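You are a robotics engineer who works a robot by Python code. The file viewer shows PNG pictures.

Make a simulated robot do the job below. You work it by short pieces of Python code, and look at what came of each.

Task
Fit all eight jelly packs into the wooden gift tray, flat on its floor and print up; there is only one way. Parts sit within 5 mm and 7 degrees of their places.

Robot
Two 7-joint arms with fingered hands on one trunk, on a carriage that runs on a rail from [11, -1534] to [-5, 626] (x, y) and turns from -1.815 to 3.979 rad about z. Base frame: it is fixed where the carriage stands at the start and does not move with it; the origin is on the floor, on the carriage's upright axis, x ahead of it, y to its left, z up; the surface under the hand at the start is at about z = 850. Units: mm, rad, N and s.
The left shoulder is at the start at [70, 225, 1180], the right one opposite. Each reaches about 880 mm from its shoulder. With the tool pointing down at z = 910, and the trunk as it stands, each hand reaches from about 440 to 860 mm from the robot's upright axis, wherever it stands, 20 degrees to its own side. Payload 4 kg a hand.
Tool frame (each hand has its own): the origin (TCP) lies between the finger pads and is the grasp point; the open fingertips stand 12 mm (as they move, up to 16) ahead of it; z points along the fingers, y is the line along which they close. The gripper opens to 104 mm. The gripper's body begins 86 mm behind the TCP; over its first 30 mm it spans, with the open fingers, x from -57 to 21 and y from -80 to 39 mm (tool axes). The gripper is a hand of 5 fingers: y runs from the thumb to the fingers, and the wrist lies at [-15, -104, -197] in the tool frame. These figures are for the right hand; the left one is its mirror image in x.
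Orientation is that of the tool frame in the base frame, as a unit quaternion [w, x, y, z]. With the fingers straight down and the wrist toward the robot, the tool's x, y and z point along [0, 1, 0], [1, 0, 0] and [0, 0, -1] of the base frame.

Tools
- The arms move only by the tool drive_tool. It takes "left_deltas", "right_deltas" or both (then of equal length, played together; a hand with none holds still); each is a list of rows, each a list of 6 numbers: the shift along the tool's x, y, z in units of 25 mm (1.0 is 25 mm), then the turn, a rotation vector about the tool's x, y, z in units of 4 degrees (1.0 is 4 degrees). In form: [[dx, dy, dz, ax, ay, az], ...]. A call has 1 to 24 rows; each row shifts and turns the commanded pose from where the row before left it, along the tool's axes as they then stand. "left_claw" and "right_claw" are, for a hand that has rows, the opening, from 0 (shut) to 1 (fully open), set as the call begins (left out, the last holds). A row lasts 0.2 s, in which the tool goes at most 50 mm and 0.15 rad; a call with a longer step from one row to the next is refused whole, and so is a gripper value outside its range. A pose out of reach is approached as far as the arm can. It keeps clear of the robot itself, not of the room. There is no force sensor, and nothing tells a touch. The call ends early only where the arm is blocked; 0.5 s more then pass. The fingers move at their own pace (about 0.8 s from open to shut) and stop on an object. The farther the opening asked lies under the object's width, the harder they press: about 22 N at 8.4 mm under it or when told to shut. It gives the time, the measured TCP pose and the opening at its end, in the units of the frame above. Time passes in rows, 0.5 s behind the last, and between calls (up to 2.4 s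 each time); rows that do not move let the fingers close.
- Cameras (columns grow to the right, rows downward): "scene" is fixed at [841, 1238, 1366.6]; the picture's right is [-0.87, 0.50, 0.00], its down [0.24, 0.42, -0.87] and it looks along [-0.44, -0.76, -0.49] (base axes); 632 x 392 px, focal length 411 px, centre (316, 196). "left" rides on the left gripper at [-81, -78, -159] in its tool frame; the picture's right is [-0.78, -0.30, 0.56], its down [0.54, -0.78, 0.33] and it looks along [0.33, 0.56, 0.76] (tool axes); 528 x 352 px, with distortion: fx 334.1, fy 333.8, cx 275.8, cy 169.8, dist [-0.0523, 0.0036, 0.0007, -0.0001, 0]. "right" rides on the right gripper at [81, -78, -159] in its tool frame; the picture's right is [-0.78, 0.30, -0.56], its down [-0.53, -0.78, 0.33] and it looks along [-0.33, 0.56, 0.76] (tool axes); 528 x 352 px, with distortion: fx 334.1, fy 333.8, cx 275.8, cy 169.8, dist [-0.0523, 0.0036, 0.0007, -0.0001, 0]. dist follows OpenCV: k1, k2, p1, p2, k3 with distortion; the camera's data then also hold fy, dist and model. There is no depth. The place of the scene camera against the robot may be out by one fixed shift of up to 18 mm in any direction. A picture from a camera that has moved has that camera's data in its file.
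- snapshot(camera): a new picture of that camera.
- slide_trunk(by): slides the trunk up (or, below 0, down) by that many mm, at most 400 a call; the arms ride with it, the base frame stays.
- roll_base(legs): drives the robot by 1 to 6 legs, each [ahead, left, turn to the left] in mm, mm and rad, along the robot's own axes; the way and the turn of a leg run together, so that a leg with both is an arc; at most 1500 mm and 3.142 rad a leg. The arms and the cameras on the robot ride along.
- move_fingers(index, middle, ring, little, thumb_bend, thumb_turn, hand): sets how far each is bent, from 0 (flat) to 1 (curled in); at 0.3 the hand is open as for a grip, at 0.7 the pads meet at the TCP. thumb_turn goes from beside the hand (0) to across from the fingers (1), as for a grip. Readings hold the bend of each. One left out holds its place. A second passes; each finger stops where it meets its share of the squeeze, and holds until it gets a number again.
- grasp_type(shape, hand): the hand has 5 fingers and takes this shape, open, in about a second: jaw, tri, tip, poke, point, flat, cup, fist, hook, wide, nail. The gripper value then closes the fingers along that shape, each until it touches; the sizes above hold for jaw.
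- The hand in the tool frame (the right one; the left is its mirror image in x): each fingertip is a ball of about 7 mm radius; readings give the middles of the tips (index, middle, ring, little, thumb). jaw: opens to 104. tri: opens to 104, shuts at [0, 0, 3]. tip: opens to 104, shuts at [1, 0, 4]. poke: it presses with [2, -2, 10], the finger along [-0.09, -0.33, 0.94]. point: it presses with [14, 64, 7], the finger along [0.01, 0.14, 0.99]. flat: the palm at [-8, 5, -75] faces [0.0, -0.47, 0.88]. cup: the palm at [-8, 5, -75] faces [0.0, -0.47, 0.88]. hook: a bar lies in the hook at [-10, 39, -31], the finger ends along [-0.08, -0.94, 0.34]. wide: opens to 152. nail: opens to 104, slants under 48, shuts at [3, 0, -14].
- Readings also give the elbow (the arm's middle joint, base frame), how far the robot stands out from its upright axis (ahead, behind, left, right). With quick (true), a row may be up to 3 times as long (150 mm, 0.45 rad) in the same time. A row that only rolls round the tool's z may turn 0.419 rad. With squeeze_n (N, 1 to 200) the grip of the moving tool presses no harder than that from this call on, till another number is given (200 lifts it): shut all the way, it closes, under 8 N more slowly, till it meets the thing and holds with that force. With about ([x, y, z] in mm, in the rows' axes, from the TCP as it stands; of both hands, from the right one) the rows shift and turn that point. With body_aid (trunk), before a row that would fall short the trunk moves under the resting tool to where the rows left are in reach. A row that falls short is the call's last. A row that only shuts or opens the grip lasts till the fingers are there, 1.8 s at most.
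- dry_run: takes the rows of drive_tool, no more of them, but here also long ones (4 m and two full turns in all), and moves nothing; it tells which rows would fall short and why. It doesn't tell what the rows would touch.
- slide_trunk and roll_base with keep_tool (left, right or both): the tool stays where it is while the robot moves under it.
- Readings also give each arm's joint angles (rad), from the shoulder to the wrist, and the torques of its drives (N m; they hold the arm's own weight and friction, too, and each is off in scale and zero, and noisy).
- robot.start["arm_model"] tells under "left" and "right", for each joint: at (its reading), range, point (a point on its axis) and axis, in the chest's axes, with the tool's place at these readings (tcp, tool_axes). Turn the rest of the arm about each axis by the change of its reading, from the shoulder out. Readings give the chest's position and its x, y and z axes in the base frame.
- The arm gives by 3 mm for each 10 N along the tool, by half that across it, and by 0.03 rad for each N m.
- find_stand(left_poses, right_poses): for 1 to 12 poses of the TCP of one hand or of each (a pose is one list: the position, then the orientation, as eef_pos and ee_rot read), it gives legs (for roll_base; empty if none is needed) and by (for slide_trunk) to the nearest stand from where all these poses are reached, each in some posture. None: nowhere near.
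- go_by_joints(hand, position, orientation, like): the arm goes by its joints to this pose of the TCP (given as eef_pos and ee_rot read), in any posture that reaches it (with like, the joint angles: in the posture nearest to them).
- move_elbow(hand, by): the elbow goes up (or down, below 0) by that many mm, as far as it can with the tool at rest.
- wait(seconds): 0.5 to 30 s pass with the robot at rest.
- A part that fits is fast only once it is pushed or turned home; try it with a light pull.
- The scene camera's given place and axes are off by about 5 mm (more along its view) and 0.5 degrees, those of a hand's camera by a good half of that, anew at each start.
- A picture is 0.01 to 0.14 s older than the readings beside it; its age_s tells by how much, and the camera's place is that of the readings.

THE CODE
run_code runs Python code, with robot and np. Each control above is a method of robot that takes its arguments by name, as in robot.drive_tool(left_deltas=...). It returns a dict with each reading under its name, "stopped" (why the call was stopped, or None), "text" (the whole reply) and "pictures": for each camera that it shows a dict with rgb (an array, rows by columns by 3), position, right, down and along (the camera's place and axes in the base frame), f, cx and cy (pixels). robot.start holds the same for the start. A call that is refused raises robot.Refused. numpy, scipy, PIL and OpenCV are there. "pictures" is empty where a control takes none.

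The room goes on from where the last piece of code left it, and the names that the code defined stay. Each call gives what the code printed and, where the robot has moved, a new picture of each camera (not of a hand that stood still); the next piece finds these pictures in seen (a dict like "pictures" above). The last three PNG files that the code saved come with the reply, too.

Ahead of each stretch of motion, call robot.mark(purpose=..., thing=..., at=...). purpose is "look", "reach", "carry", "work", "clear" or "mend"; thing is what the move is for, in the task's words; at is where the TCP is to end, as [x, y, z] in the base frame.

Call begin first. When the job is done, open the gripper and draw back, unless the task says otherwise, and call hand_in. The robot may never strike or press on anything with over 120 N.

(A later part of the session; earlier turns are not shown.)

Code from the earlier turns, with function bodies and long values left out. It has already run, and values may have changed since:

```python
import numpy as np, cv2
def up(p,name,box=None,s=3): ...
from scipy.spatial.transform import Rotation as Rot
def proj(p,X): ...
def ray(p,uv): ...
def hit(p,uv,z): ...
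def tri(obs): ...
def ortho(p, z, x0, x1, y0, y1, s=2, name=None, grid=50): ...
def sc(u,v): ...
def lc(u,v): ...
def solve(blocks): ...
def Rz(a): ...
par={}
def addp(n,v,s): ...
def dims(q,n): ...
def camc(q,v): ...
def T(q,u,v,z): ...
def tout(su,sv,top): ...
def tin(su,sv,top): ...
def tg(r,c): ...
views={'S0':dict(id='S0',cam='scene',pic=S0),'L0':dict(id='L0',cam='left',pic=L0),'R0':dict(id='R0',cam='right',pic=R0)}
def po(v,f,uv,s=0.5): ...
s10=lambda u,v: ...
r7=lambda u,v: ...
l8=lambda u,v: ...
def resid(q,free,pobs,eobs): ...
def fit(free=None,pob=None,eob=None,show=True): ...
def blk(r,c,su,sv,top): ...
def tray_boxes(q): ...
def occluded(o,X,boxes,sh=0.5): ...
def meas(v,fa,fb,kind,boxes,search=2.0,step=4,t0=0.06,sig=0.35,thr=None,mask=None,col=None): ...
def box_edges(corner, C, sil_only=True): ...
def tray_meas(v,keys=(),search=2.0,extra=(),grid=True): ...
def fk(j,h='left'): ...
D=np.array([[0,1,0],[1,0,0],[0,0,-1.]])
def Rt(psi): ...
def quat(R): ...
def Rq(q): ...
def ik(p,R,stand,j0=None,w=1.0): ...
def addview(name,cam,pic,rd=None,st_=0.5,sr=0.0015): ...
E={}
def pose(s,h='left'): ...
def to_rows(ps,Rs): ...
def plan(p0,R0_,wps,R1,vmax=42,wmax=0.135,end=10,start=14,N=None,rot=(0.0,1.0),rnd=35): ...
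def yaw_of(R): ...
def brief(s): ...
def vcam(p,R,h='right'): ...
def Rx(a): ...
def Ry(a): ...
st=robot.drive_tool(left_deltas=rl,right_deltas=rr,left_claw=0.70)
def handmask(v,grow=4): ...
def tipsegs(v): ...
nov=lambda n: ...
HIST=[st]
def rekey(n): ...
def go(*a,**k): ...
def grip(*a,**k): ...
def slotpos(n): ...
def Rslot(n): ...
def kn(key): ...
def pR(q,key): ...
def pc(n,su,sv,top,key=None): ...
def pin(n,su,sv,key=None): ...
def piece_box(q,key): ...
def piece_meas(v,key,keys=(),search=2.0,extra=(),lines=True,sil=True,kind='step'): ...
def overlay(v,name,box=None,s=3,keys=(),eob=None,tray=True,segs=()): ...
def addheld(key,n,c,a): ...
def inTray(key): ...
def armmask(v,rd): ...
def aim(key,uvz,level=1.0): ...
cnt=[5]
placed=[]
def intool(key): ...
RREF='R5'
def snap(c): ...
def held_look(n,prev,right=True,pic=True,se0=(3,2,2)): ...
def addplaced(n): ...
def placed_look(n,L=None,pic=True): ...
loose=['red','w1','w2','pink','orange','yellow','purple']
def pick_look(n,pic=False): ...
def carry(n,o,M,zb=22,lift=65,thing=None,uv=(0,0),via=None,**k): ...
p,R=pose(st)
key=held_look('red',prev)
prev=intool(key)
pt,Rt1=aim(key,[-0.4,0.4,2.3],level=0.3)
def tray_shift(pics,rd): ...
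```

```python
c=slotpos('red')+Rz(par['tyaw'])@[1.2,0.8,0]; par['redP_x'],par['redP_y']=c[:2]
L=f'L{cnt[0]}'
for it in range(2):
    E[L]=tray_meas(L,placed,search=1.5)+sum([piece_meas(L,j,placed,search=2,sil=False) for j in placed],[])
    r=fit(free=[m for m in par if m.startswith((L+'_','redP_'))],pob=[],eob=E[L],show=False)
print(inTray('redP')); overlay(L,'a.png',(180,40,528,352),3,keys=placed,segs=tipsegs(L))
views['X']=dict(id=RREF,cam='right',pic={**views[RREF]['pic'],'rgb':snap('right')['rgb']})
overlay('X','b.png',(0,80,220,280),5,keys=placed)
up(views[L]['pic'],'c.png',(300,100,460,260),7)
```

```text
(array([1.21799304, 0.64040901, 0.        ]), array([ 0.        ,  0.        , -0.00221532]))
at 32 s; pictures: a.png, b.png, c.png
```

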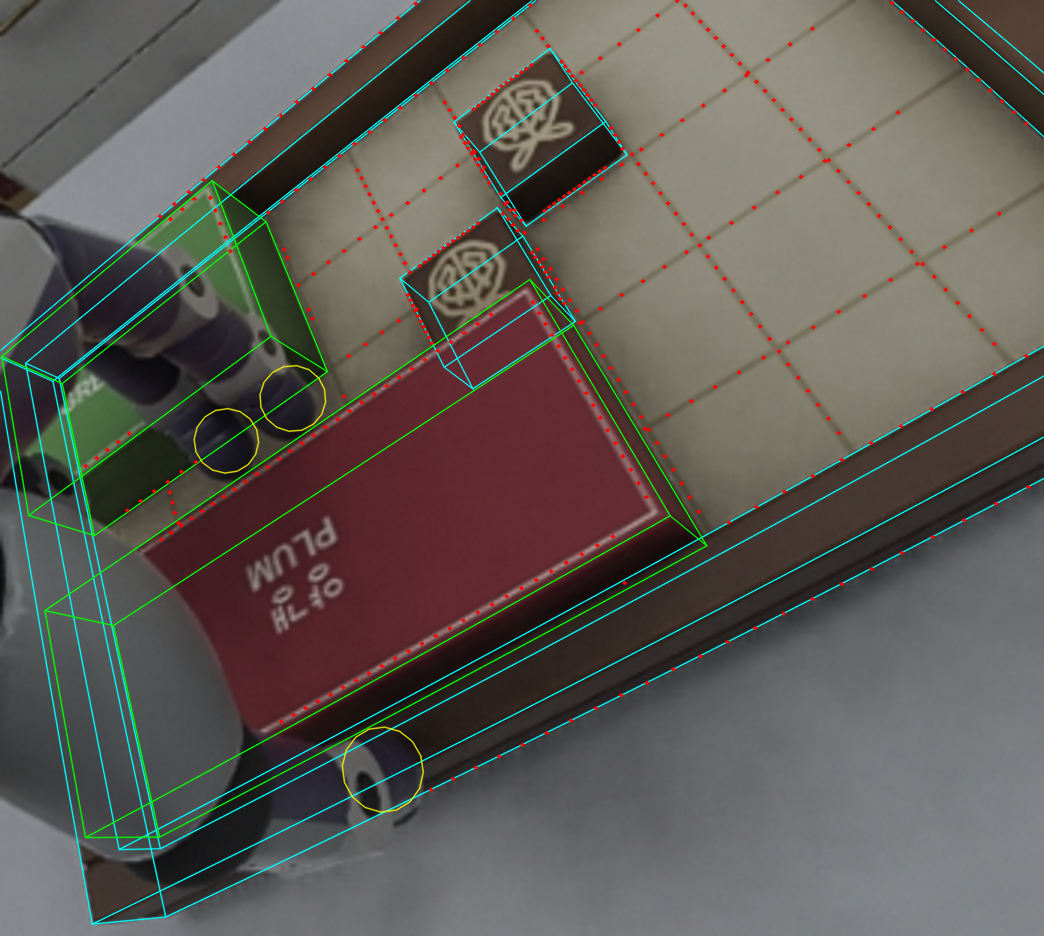

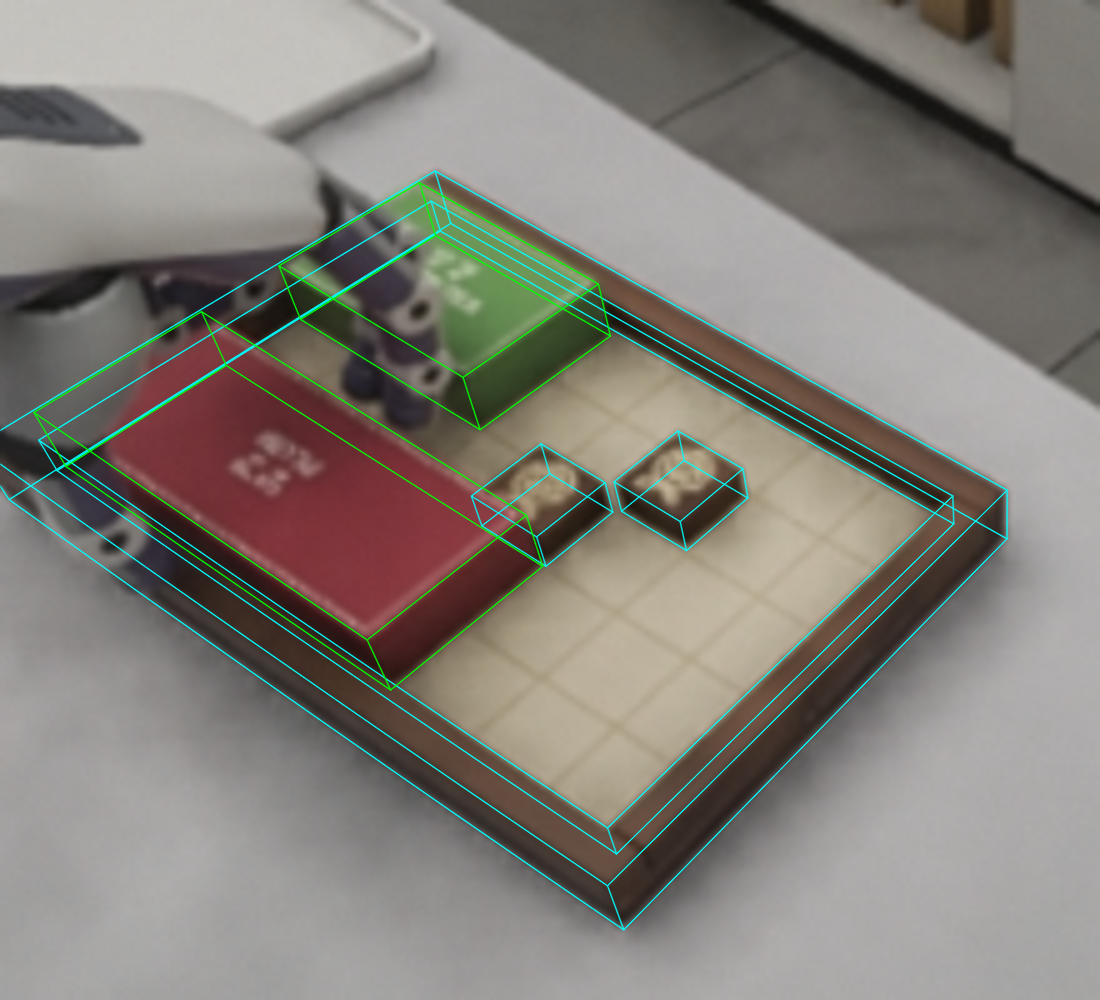

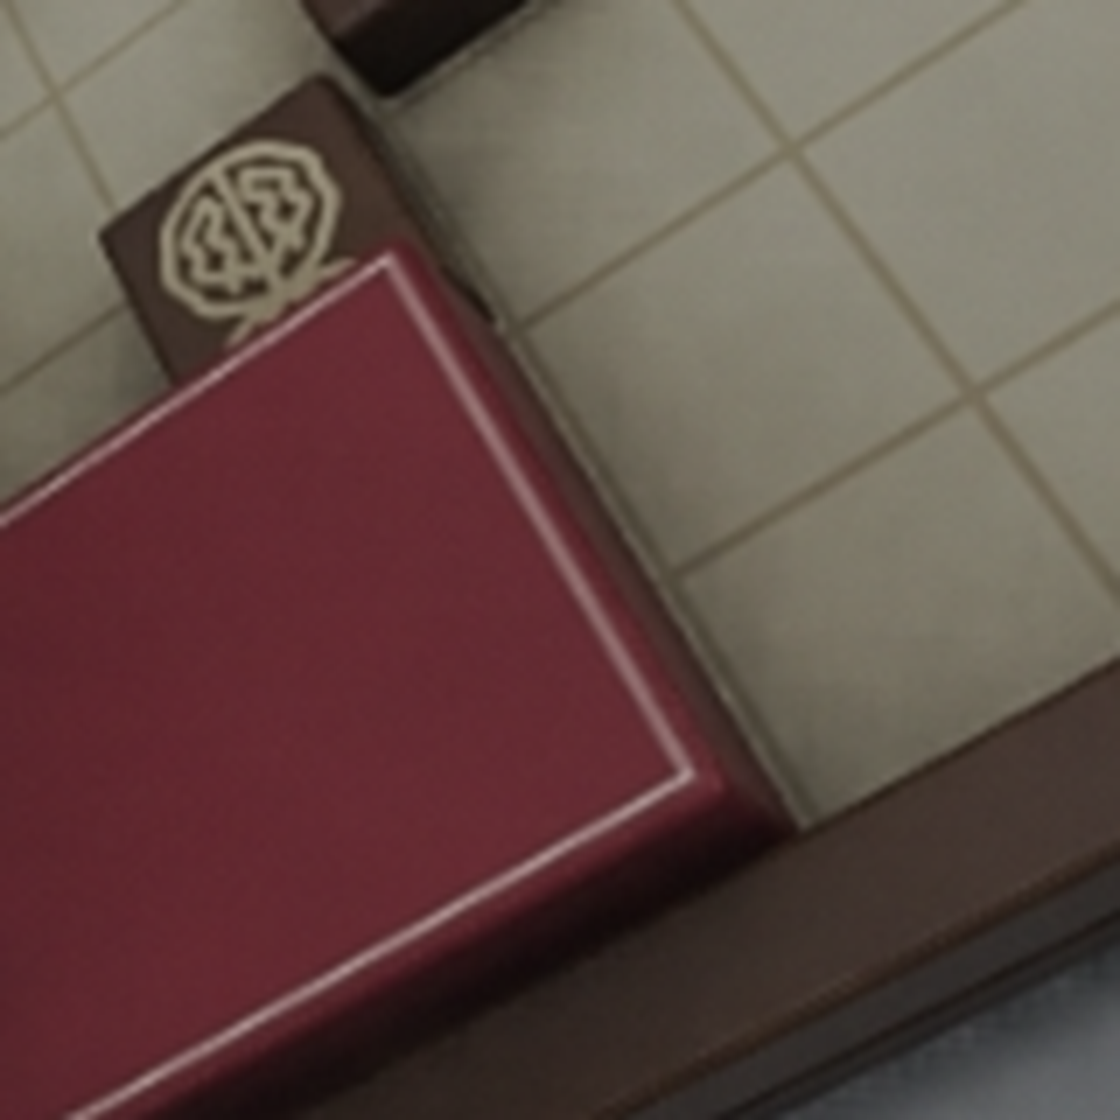

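```python
def truepose(v):
    V=views[v]; p,R=pose(V['rd']); c1=camc(par,V); c0=camc(par,dict(V,id='none'))
    M=np.stack([c1[k] for k in('right','down','along')],1)@np.stack([c0[k] for k in('right','down','along')],1).T
    return c1['position']+M@(p-c0['position']),M@R
def toTray(X): return Rz(par['tyaw']).T@(X-T(par,0,0,par['hf']))
def tipsTray(v):
    p,R=truepose(v); return np.array([toTray(p+R@np.array(views[v]['rd']['left_fingertips'][k])) for k in (0,1,4)])
for v in ('L5','L7','L8','L9','L11','L12','L13'): print(v,(truepose(v)[0]-pose(views[v]['rd'])[0]).round(1),tipsTray(v).round(1).tolist())
print('red far face',toTray(pc('red',1,0,1,'redP')(par)).round(1),'green near face',toTray(pc('green',-1,0,1,'greenP')(par)).round(1))
```

```text
L5 [ 0.   0.2 -1. ] [[73.4, 60.1, 38.5], [73.7, 76.4, 38.2], [8.9, 68.8, 39.0]]
L7 [ 1.2 -0.6  0.1] [[72.7, 59.6, 28.2], [72.8, 75.9, 27.4], [8.1, 67.4, 26.8]]
L8 [ 1.2  0.7 -0.1] [[80.4, 65.6, 20.0], [84.7, 83.4, 20.5], [4.3, 72.8, 19.3]]
L9 [ 1.4 -0.   1. ] [[83.2, 64.0, 22.6], [81.8, 80.2, 23.1], [7.1, 71.4, 22.4]]
L11 [ 0.8 -0.9 -1.8] [[-9.6, 32.6, 41.1], [-9.2, 49.0, 40.1], [-72.6, 41.2, 41.3]]
L12 [ 2.   1.2 -0.5] [[-7.8, 32.4, 27.8], [-7.5, 48.8, 27.2], [-70.8, 40.4, 27.4]]
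L13 [ 2.  -1.7  0.5] [[-1.1, 27.6, 21.5], [-1.2, 45.4, 22.9], [-77.6, 36.6, 21.8]]
red far face [-13.2  41.2  22.7] green near face [13.1 68.1 22.7]
at 32 s; pictures: none, as the robot has not moved
```

```python
def placed_look(ns,L=None,pic=True,se0=(4.5,2,1.5)):
    ns=[ns] if isinstance(ns,str) else ns
    ks=[n+'P' if n+'P' in placed else addplaced(n) for n in ns]
    if L is None:
        cnt[0]+=1; L=f'L{cnt[0]}'; addview(L,'left',snap('left'),st,1.2); handmask(L)
    for se in (3,2):
        fit(free=[m for m in par if m.startswith(L+'_')],pob=[],eob=tray_meas(L,placed,search=se),show=False)
    for it,se in enumerate(se0):
        E[L]=tray_meas(L,placed,search=1.5)+sum([piece_meas(L,j,placed,search=se if j in ks else 1.5,sil=it==2) for j in placed],[])
        r=fit(free=[m for m in par if m.startswith((L+'_',)+tuple(k+'_' for k in ks))],pob=[],eob=E[L],show=False)
    for k in ks: d,rv=inTray(k); print(k,d[:2].round(2),'yaw',rv[2].round(2))
    print(L,'rms %.2f'%np.sqrt(np.mean(r.fun**2)),'tips',tipsTray(L).round(1).tolist())
    if pic: overlay(L,'a.png',(180,40,528,352),3,keys=placed)
p,R=pose(st); u=Rz(par['tyaw'])[:,0]; vv=Rz(par['tyaw'])[:,1]
Rl=Rot.from_rotvec(vv*np.radians(4)).as_matrix()@R
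robot.mark(purpose='work',thing='red plum jelly pack',at=list(p-5.8*u))
go([p-5.8*u],Rl,vmax=3,start=3,end=2,rot=(0,.5))
placed_look(['red'])
```

```text
3 rows; aim [594.8 372.4 886.2] 5.05
t 32.7 stop None pos [594.5 374.3 886.2] yaw 5.03 tilt [-3.05  1.24] gap 61.1 
 tips [[-8.9, 38.2, 4.3], [8.5, 38.1, 3.3], [24.3, -7.3, -54.7], [35.5, -7.9, -62.2], [0.1, -38.0, 3.1]] 
 j [0.829, 0.216, -0.85, 1.658, 0.272, -1.702, 0.901] elbow [325.2, 609.8, 962.8] tq [15.71, -0.21, 3.73, 5.54, -0.25, 0.38, 0.08] chest [-1.8, 329.2, 1179.9]
redP [0.05 0.57] yaw 0.0
L14 rms 0.53 tips [[-7.0, 31.9, 18.7], [-7.1, 49.3, 20.2], [-83.1, 40.5, 24.2]]
at 33 s; pictures: scene, left, a.png
```

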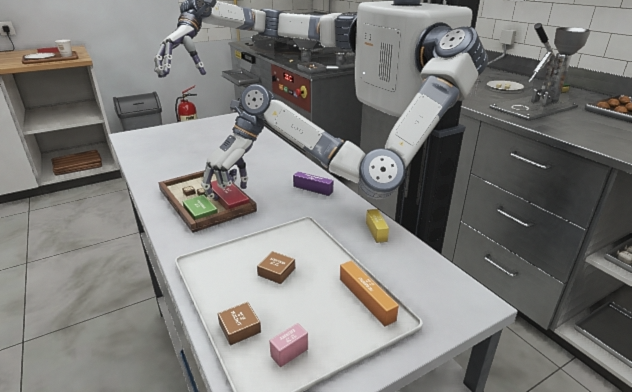

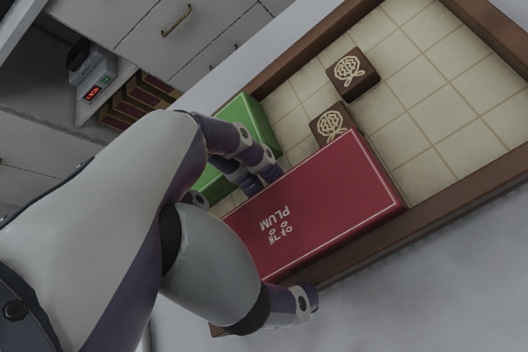

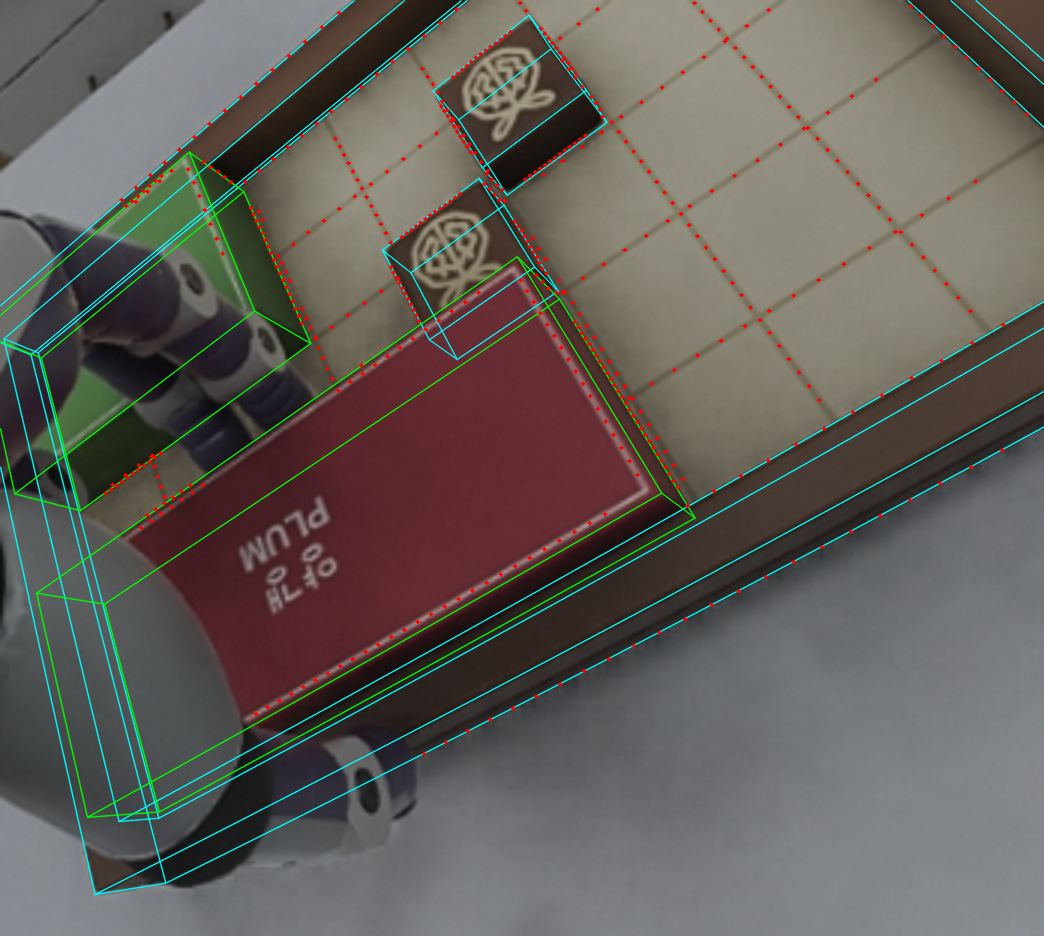

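```python
p,R=pose(st)
robot.mark(purpose='work',thing='green tea jelly pack',at=list(p+6*u))
go([p+6*u],R,claw=77/104,vmax=3,start=3,end=2)
placed_look(['green','red'],se0=(3,2,1.5))
```

```text
3 rows; aim [600.5 374.8 886.2] 5.03
t 34.0 stop None pos [598.8 374.2 886.9] yaw 5.11 tilt [-2.89  1.25] gap 74.9 
 tips [[-9.0, 45.8, 3.8], [9.3, 42.7, 2.7], [24.3, -7.3, -54.7], [35.5, -7.9, -62.2], [0.3, -46.6, 2.4]] 
 j [0.836, 0.211, -0.848, 1.637, 0.272, -1.693, 0.895] elbow [327.5, 610.3, 963.7] tq [16.99, -0.55, 4.24, 4.38, -0.82, 1.25, 0.09] chest [-3.5, 329.5, 1179.4]
greenP [1.33 0.38] yaw 0.49
redP [0.26 0.62] yaw -0.09
L15 rms 0.51 tips [[5.2, 30.8, 18.5], [2.0, 49.1, 20.2], [-87.1, 39.6, 24.8]]
at 34 s; pictures: scene, left, a.png
```

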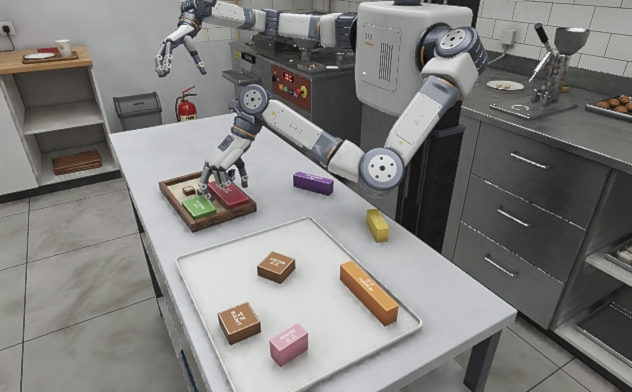

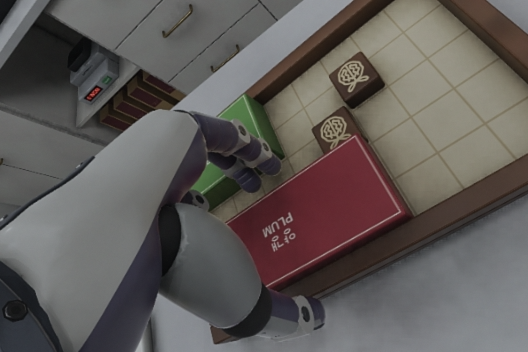

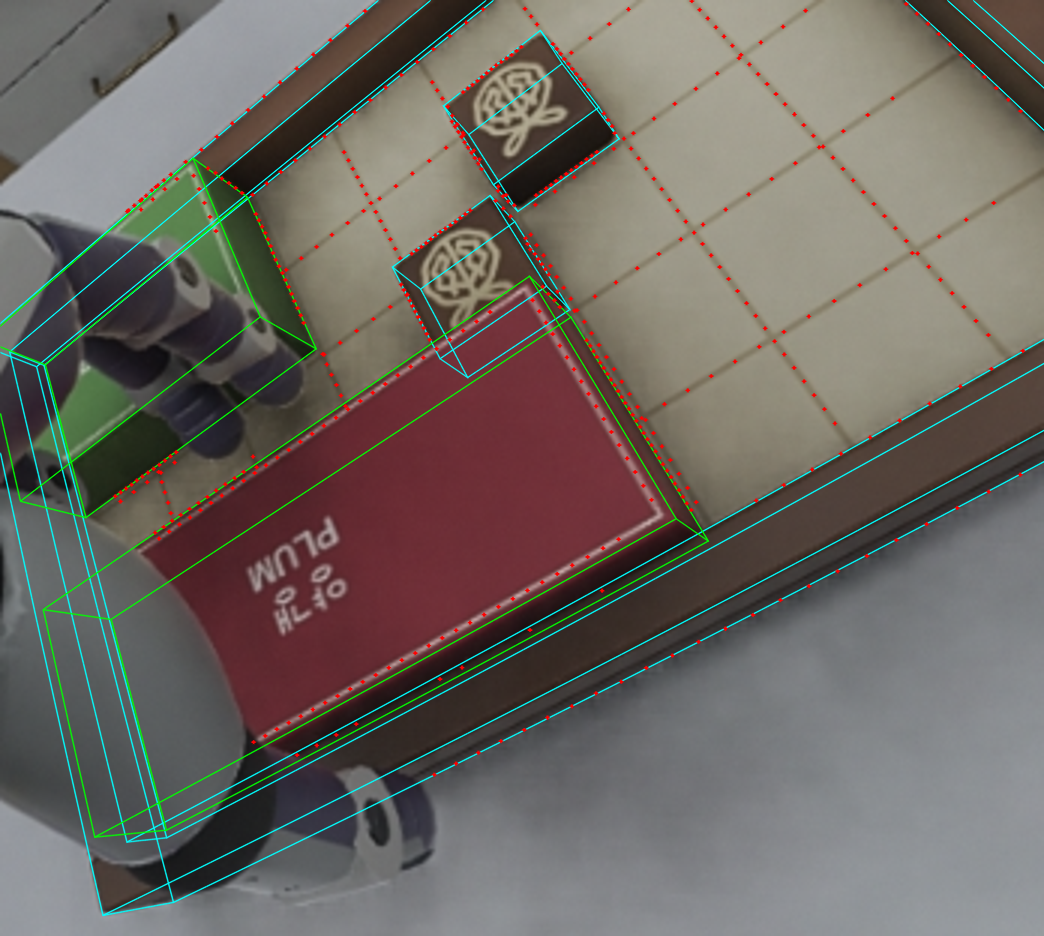

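```python
g=pc('w1',0,0,1)(par); p,R=pose(st)
robot.mark(purpose='reach',thing='first walnut jelly pack',at=list(g))
go([p-3*u+[0,0,8],p-3*u+[0,0,55],[g[0],g[1],p[2]+55],g+[0,0,-3]],Rt(np.degrees(par['w1_a'])),claw=68/104,vmax=45,end=6,start=10,rot=(.15,.8))
o,M,e=pick_look('w1',True)
if e<1 and np.abs(o[:2]).max()<3.5: grip(45/104,15)
```

```text
17 rows; aim [719.5 771.5 874.4] 0.13
t 37.8 stop None pos [721.3 769.3 873.3] yaw 0.00 tilt [-0.16  0.16] gap 67.6 
 tips [[-9.1, 40.7, 3.9], [9.1, 41.1, 4.4], [24.3, -7.3, -54.7], [35.5, -7.9, -62.2], [0.5, -42.4, 2.6]] 
 j [0.946, 0.653, -0.49, 0.939, 0.82, -1.1, -0.066] elbow [304.1, 752.1, 1030.7] tq [17.8, 6.77, 3.86, 5.79, 0.14, 1.01, 0.09] chest [-2.9, 328.3, 1179.3]
w1 in tool [ 2.1 -1.7 18.6] yaw diff 0.13 rms 0.62 106 view [ 0.1 -1.4  0.8]
t 39.0 stop None pos [722.6 770.  873.5] yaw 0.00 tilt [-0.16  0.16] gap 47.8 
 tips [[-9.2, 32.6, 3.6], [7.9, 32.6, 3.8], [25.0, -6.7, -61.7], [35.9, -7.1, -67.2], [0.3, -30.2, 3.0]] 
 j [0.946, 0.653, -0.49, 0.939, 0.82, -1.1, -0.066] elbow [304.1, 752.1, 1030.7] tq [18.9, 6.23, 3.69, 5.95, 0.17, 0.86, 0.1] chest [-2.9, 328.4, 1179.3]
at 39 s; pictures: scene, left, a.png
```

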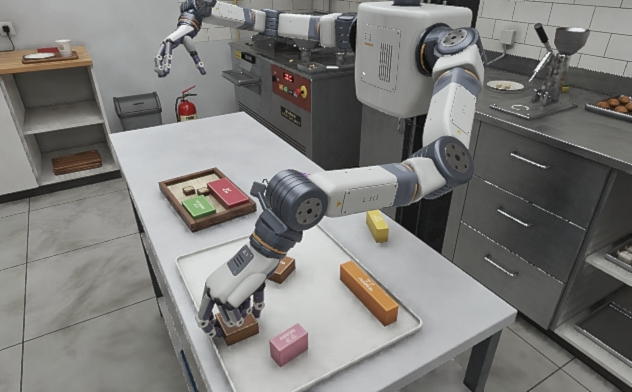

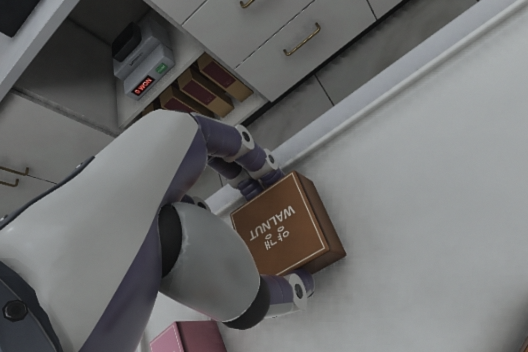

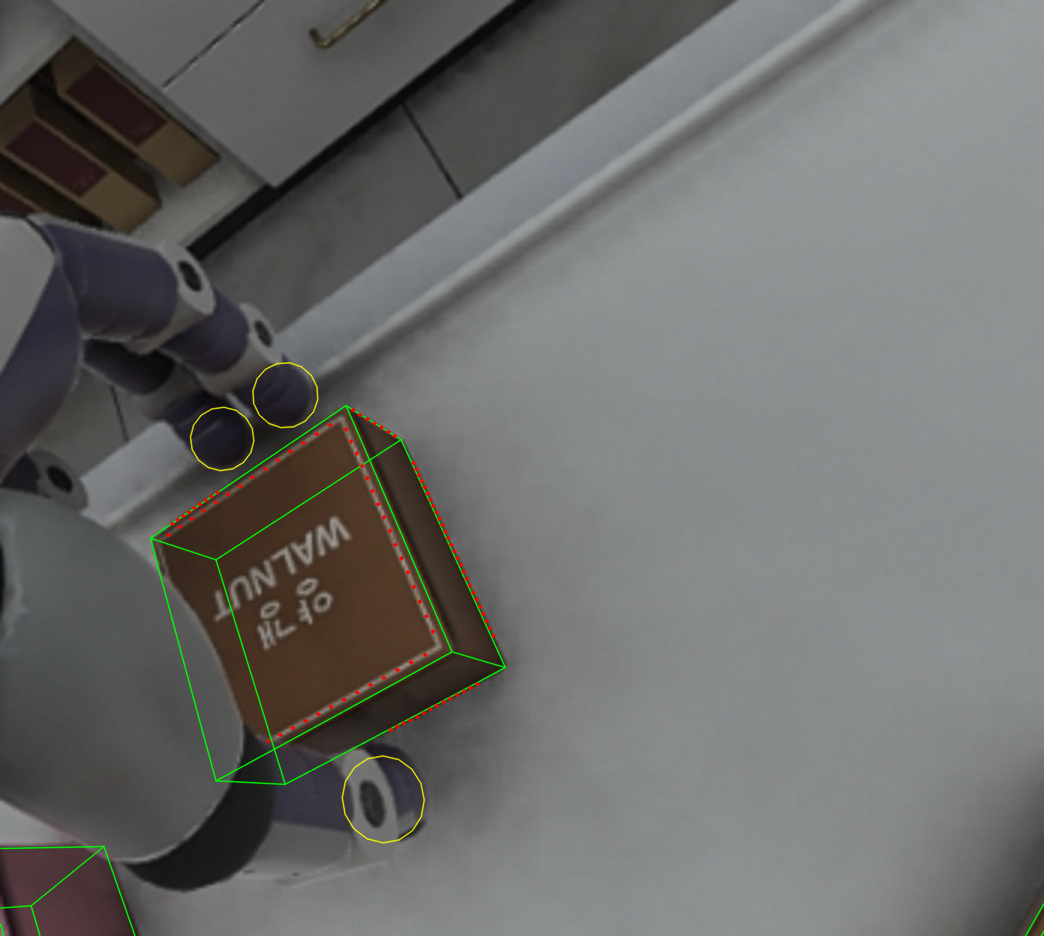

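```python
o=np.array([2.0,0.5,19.3]); prev=(o,D.T)
if carry('w1',o,M,zb=20,thing='first walnut jelly pack'):
    loose.remove('w1'); key=held_look('w1',prev,se0=(5,3,2,1.6))
```

```text
16 rows; aim [663.4 255.8 900.8] 4.70
t 42.6 stop None pos [662.6 255.5 902.1] yaw 4.30 tilt [-0.08 -0.08] gap 48.4 
 tips [[-9.2, 32.6, 3.6], [8.7, 33.1, 4.2], [24.7, -4.3, -66.4], [37.3, -4.8, -70.8], [1.1, -31.5, 3.2]] 
 j [1.114, -0.044, -1.084, 1.155, 0.37, -1.471, 1.049] elbow [376.9, 524.2, 1037.9] tq [19.3, -1.65, 4.75, 5.34, -0.72, 0.64, 0.12] chest [-3.5, 329.6, 1182.2]
H17_w1 offset [-1.98 -1.17 22.18] rot [-1.67  0.84 -0.49] rms 0.48 view [np.float64(-0.2), np.float64(1.0), np.float64(0.5)] in tool [ 1.1 -0.7 18.4]
at 43 s; pictures: scene, left, a.png
```

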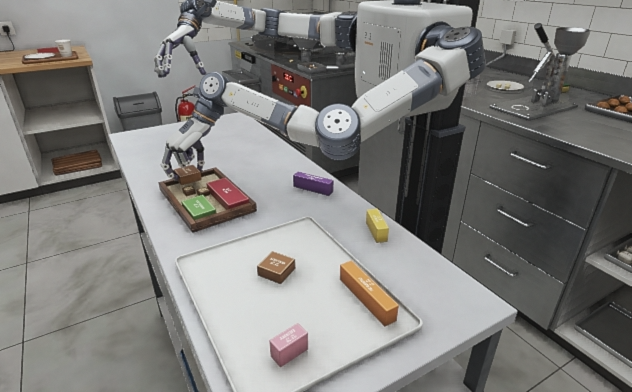

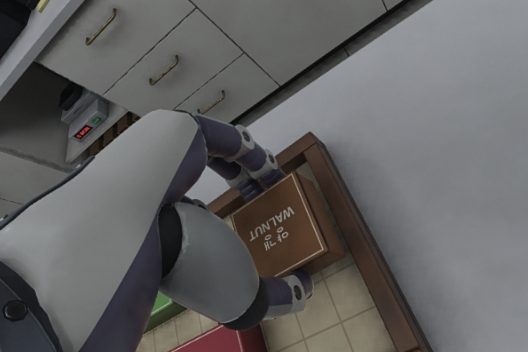

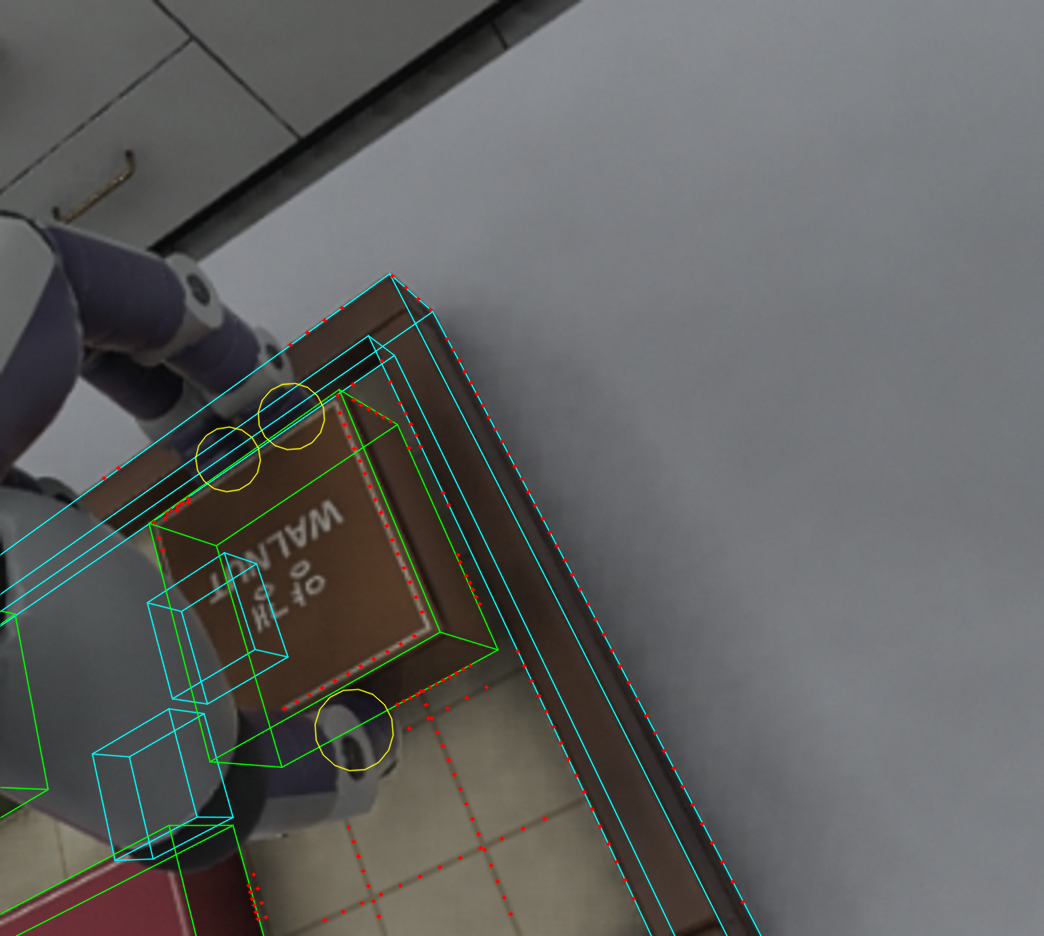

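```python
prev=intool(key); pt,Rt1=aim(key,[0.1,0.3,7]); p,R=pose(st)
go([[pt[0],pt[1],p[2]-4],pt],Rt1,vmax=6,start=4,end=3,rot=(0,.35),rnd=3)
key=held_look('w1',prev)
```

```text
4 rows; aim [664.3 256.6 886.9] 4.79
t 43.9 stop None pos [663.8 256.  889.5] yaw 4.78 tilt [0.58 1.65] gap 48.7 
 tips [[-8.3, 33.1, 4.1], [8.9, 31.8, 3.2], [24.7, -4.3, -66.4], [37.3, -4.8, -70.8], [-0.4, -31.6, 3.2]] 
 j [1.178, -0.028, -1.232, 1.122, 0.459, -1.428, 1.133] elbow [386.3, 525.7, 1053.9] tq [18.3, -0.44, 4.24, 2.79, -0.55, 0.03, 0.02] chest [-4.0, 329.0, 1181.0]
H18_w1 offset [0.63 2.16 7.69] rot [10.55  0.36  0.63] rms 0.46 view [np.float64(-0.4), np.float64(0.4), np.float64(0.8)] in tool [ 3.4  0.5 20.4]
at 44 s; pictures: scene, left, a.png
```

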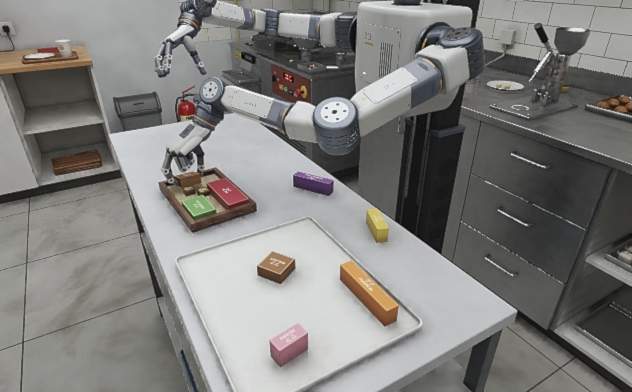

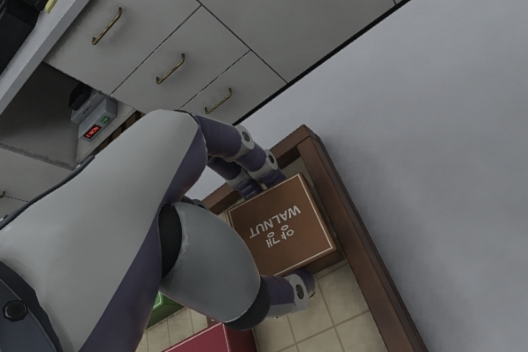

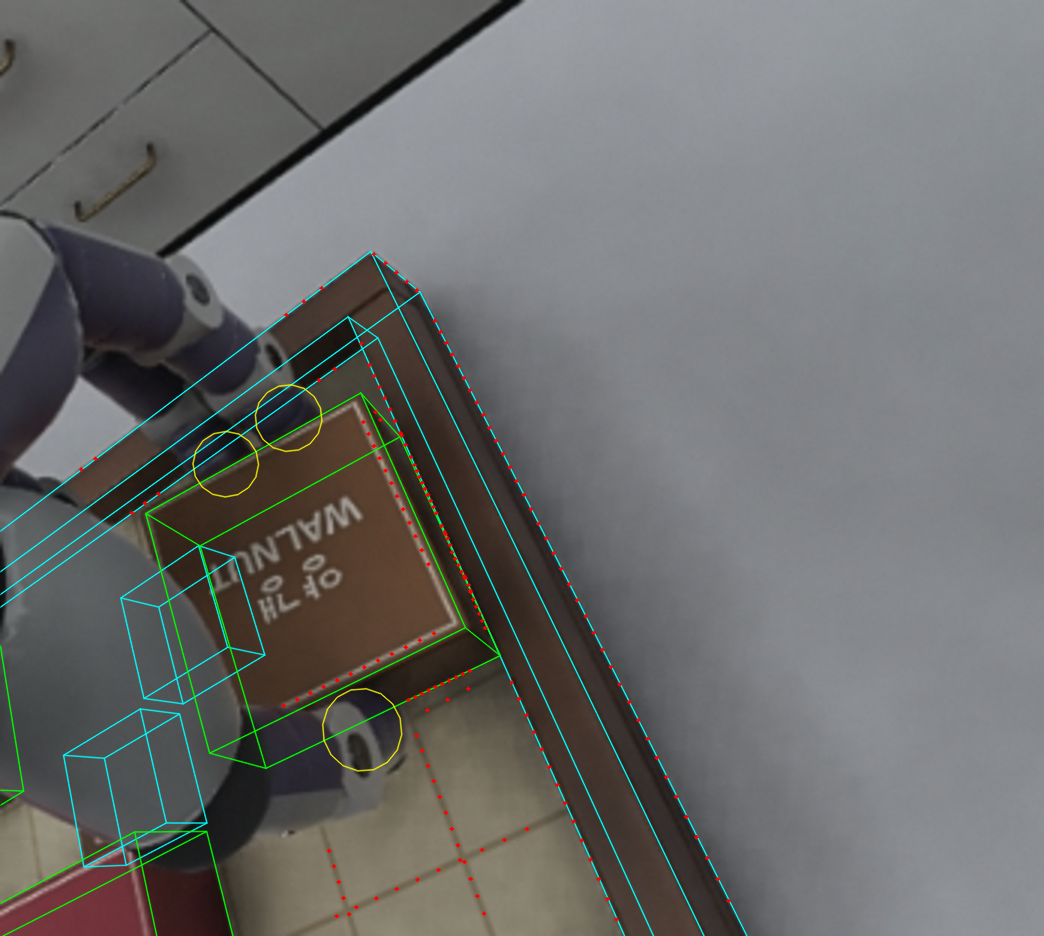

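```python
def steer(key,steps,bias=(0,0,0),claw=None):
    """steps: (uvz of the pack's bottom centre, share of the levelling); bias makes up for a command that runs ahead of the arm"""
    global st
    n=kn(key); d,rv=inTray(key); Rt_=Rz(par['tyaw']); p,R=pose(st); c=pc(n,0,0,0,key)(par); ps=[p];Rs=[R]
    for uvz,f in steps:
        Rc=Rot.from_rotvec(-Rt_@np.radians(rv*f)).as_matrix()
        ps.append(slotpos(n)+Rt_@(np.array(uvz,float)+bias)-Rc@(c-p)); Rs.append(Rc@R)
    st=robot.drive_tool(left_deltas=to_rows(ps,Rs)); HIST.append(st); print('aim',ps[-1].round(1)); brief(st)
robot.mark(purpose='mend',thing='first walnut jelly pack',at=list(slotpos('w1')+[0,0,27]))
prev=intool(key)
steer(key,[((0.5,1.6,9),0),((0.3,0.8,9),.15),((0.2,0.4,8.5),.45),((0.1,0,8),.75),((0.1,-0.1,7),1)],bias=np.array([0,0,2.2]))
key=held_look('w1',prev)
```

```text
aim [663.  257.5 891.4]
t 45.3 stop None pos [663.3 258.2 891.1] yaw 4.47 tilt [ 1.96 -8.81] gap 48.6 
 tips [[-8.3, 33.1, 4.1], [8.9, 31.8, 3.2], [24.7, -4.3, -66.4], [37.3, -4.8, -70.8], [0.0, -30.7, 3.2]] 
 j [1.122, 0.079, -1.185, 1.26, 0.483, -1.318, 1.204] elbow [380.2, 563.1, 1041.2] tq [17.14, 0.14, 4.59, 3.66, -0.45, 0.1, -0.02] chest [-3.9, 329.5, 1180.7]
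H19_w1 offset [-1.66 -1.08 13.47] rot [-1.6  -1.41 -0.69] rms 0.56 view [np.float64(-0.1), np.float64(1.0), np.float64(1.1)] in tool [ 1.  -1.6 16.1]
at 45 s; pictures: scene, left, a.png
```

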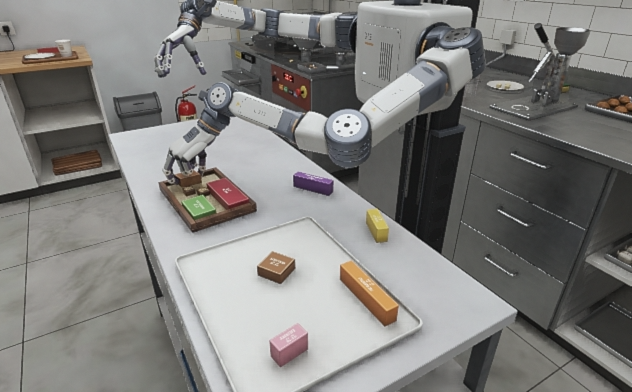

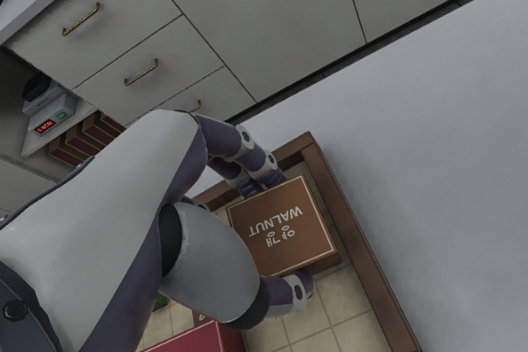

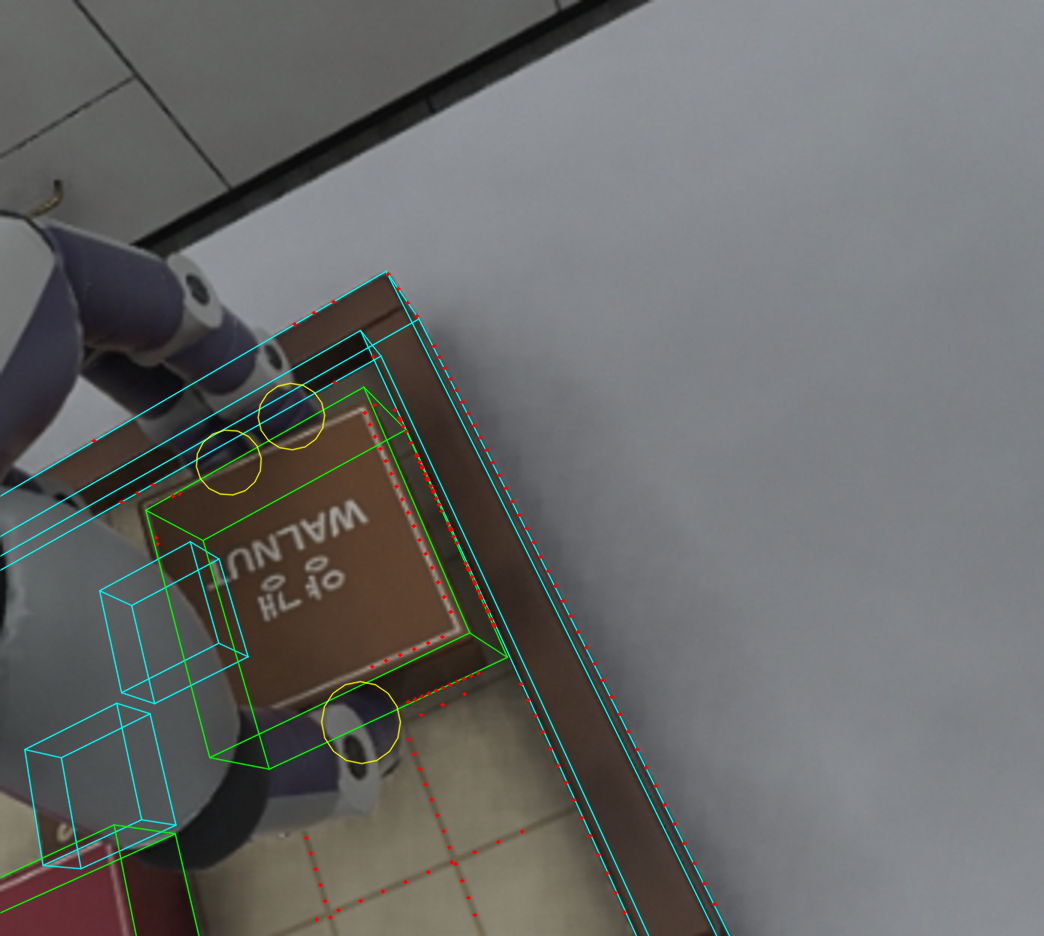

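```python
def upg(p,name,box,s,gam=0.65):
    rgb=(255*(p['rgb']/255.)**gam).astype(np.uint8); up({'rgb':rgb},name,box,s)
upg(views['L19']['pic'],'a.png',(215,150,365,300),8)
upg(views['R19']['pic'],'b.png',(110,120,210,220),11,0.8)
upg({'rgb':snap('scene')['rgb']},'c.png',(155,150,235,215),13,0.8)
```

```text
at 45 s; pictures: a.png, b.png, c.png
```

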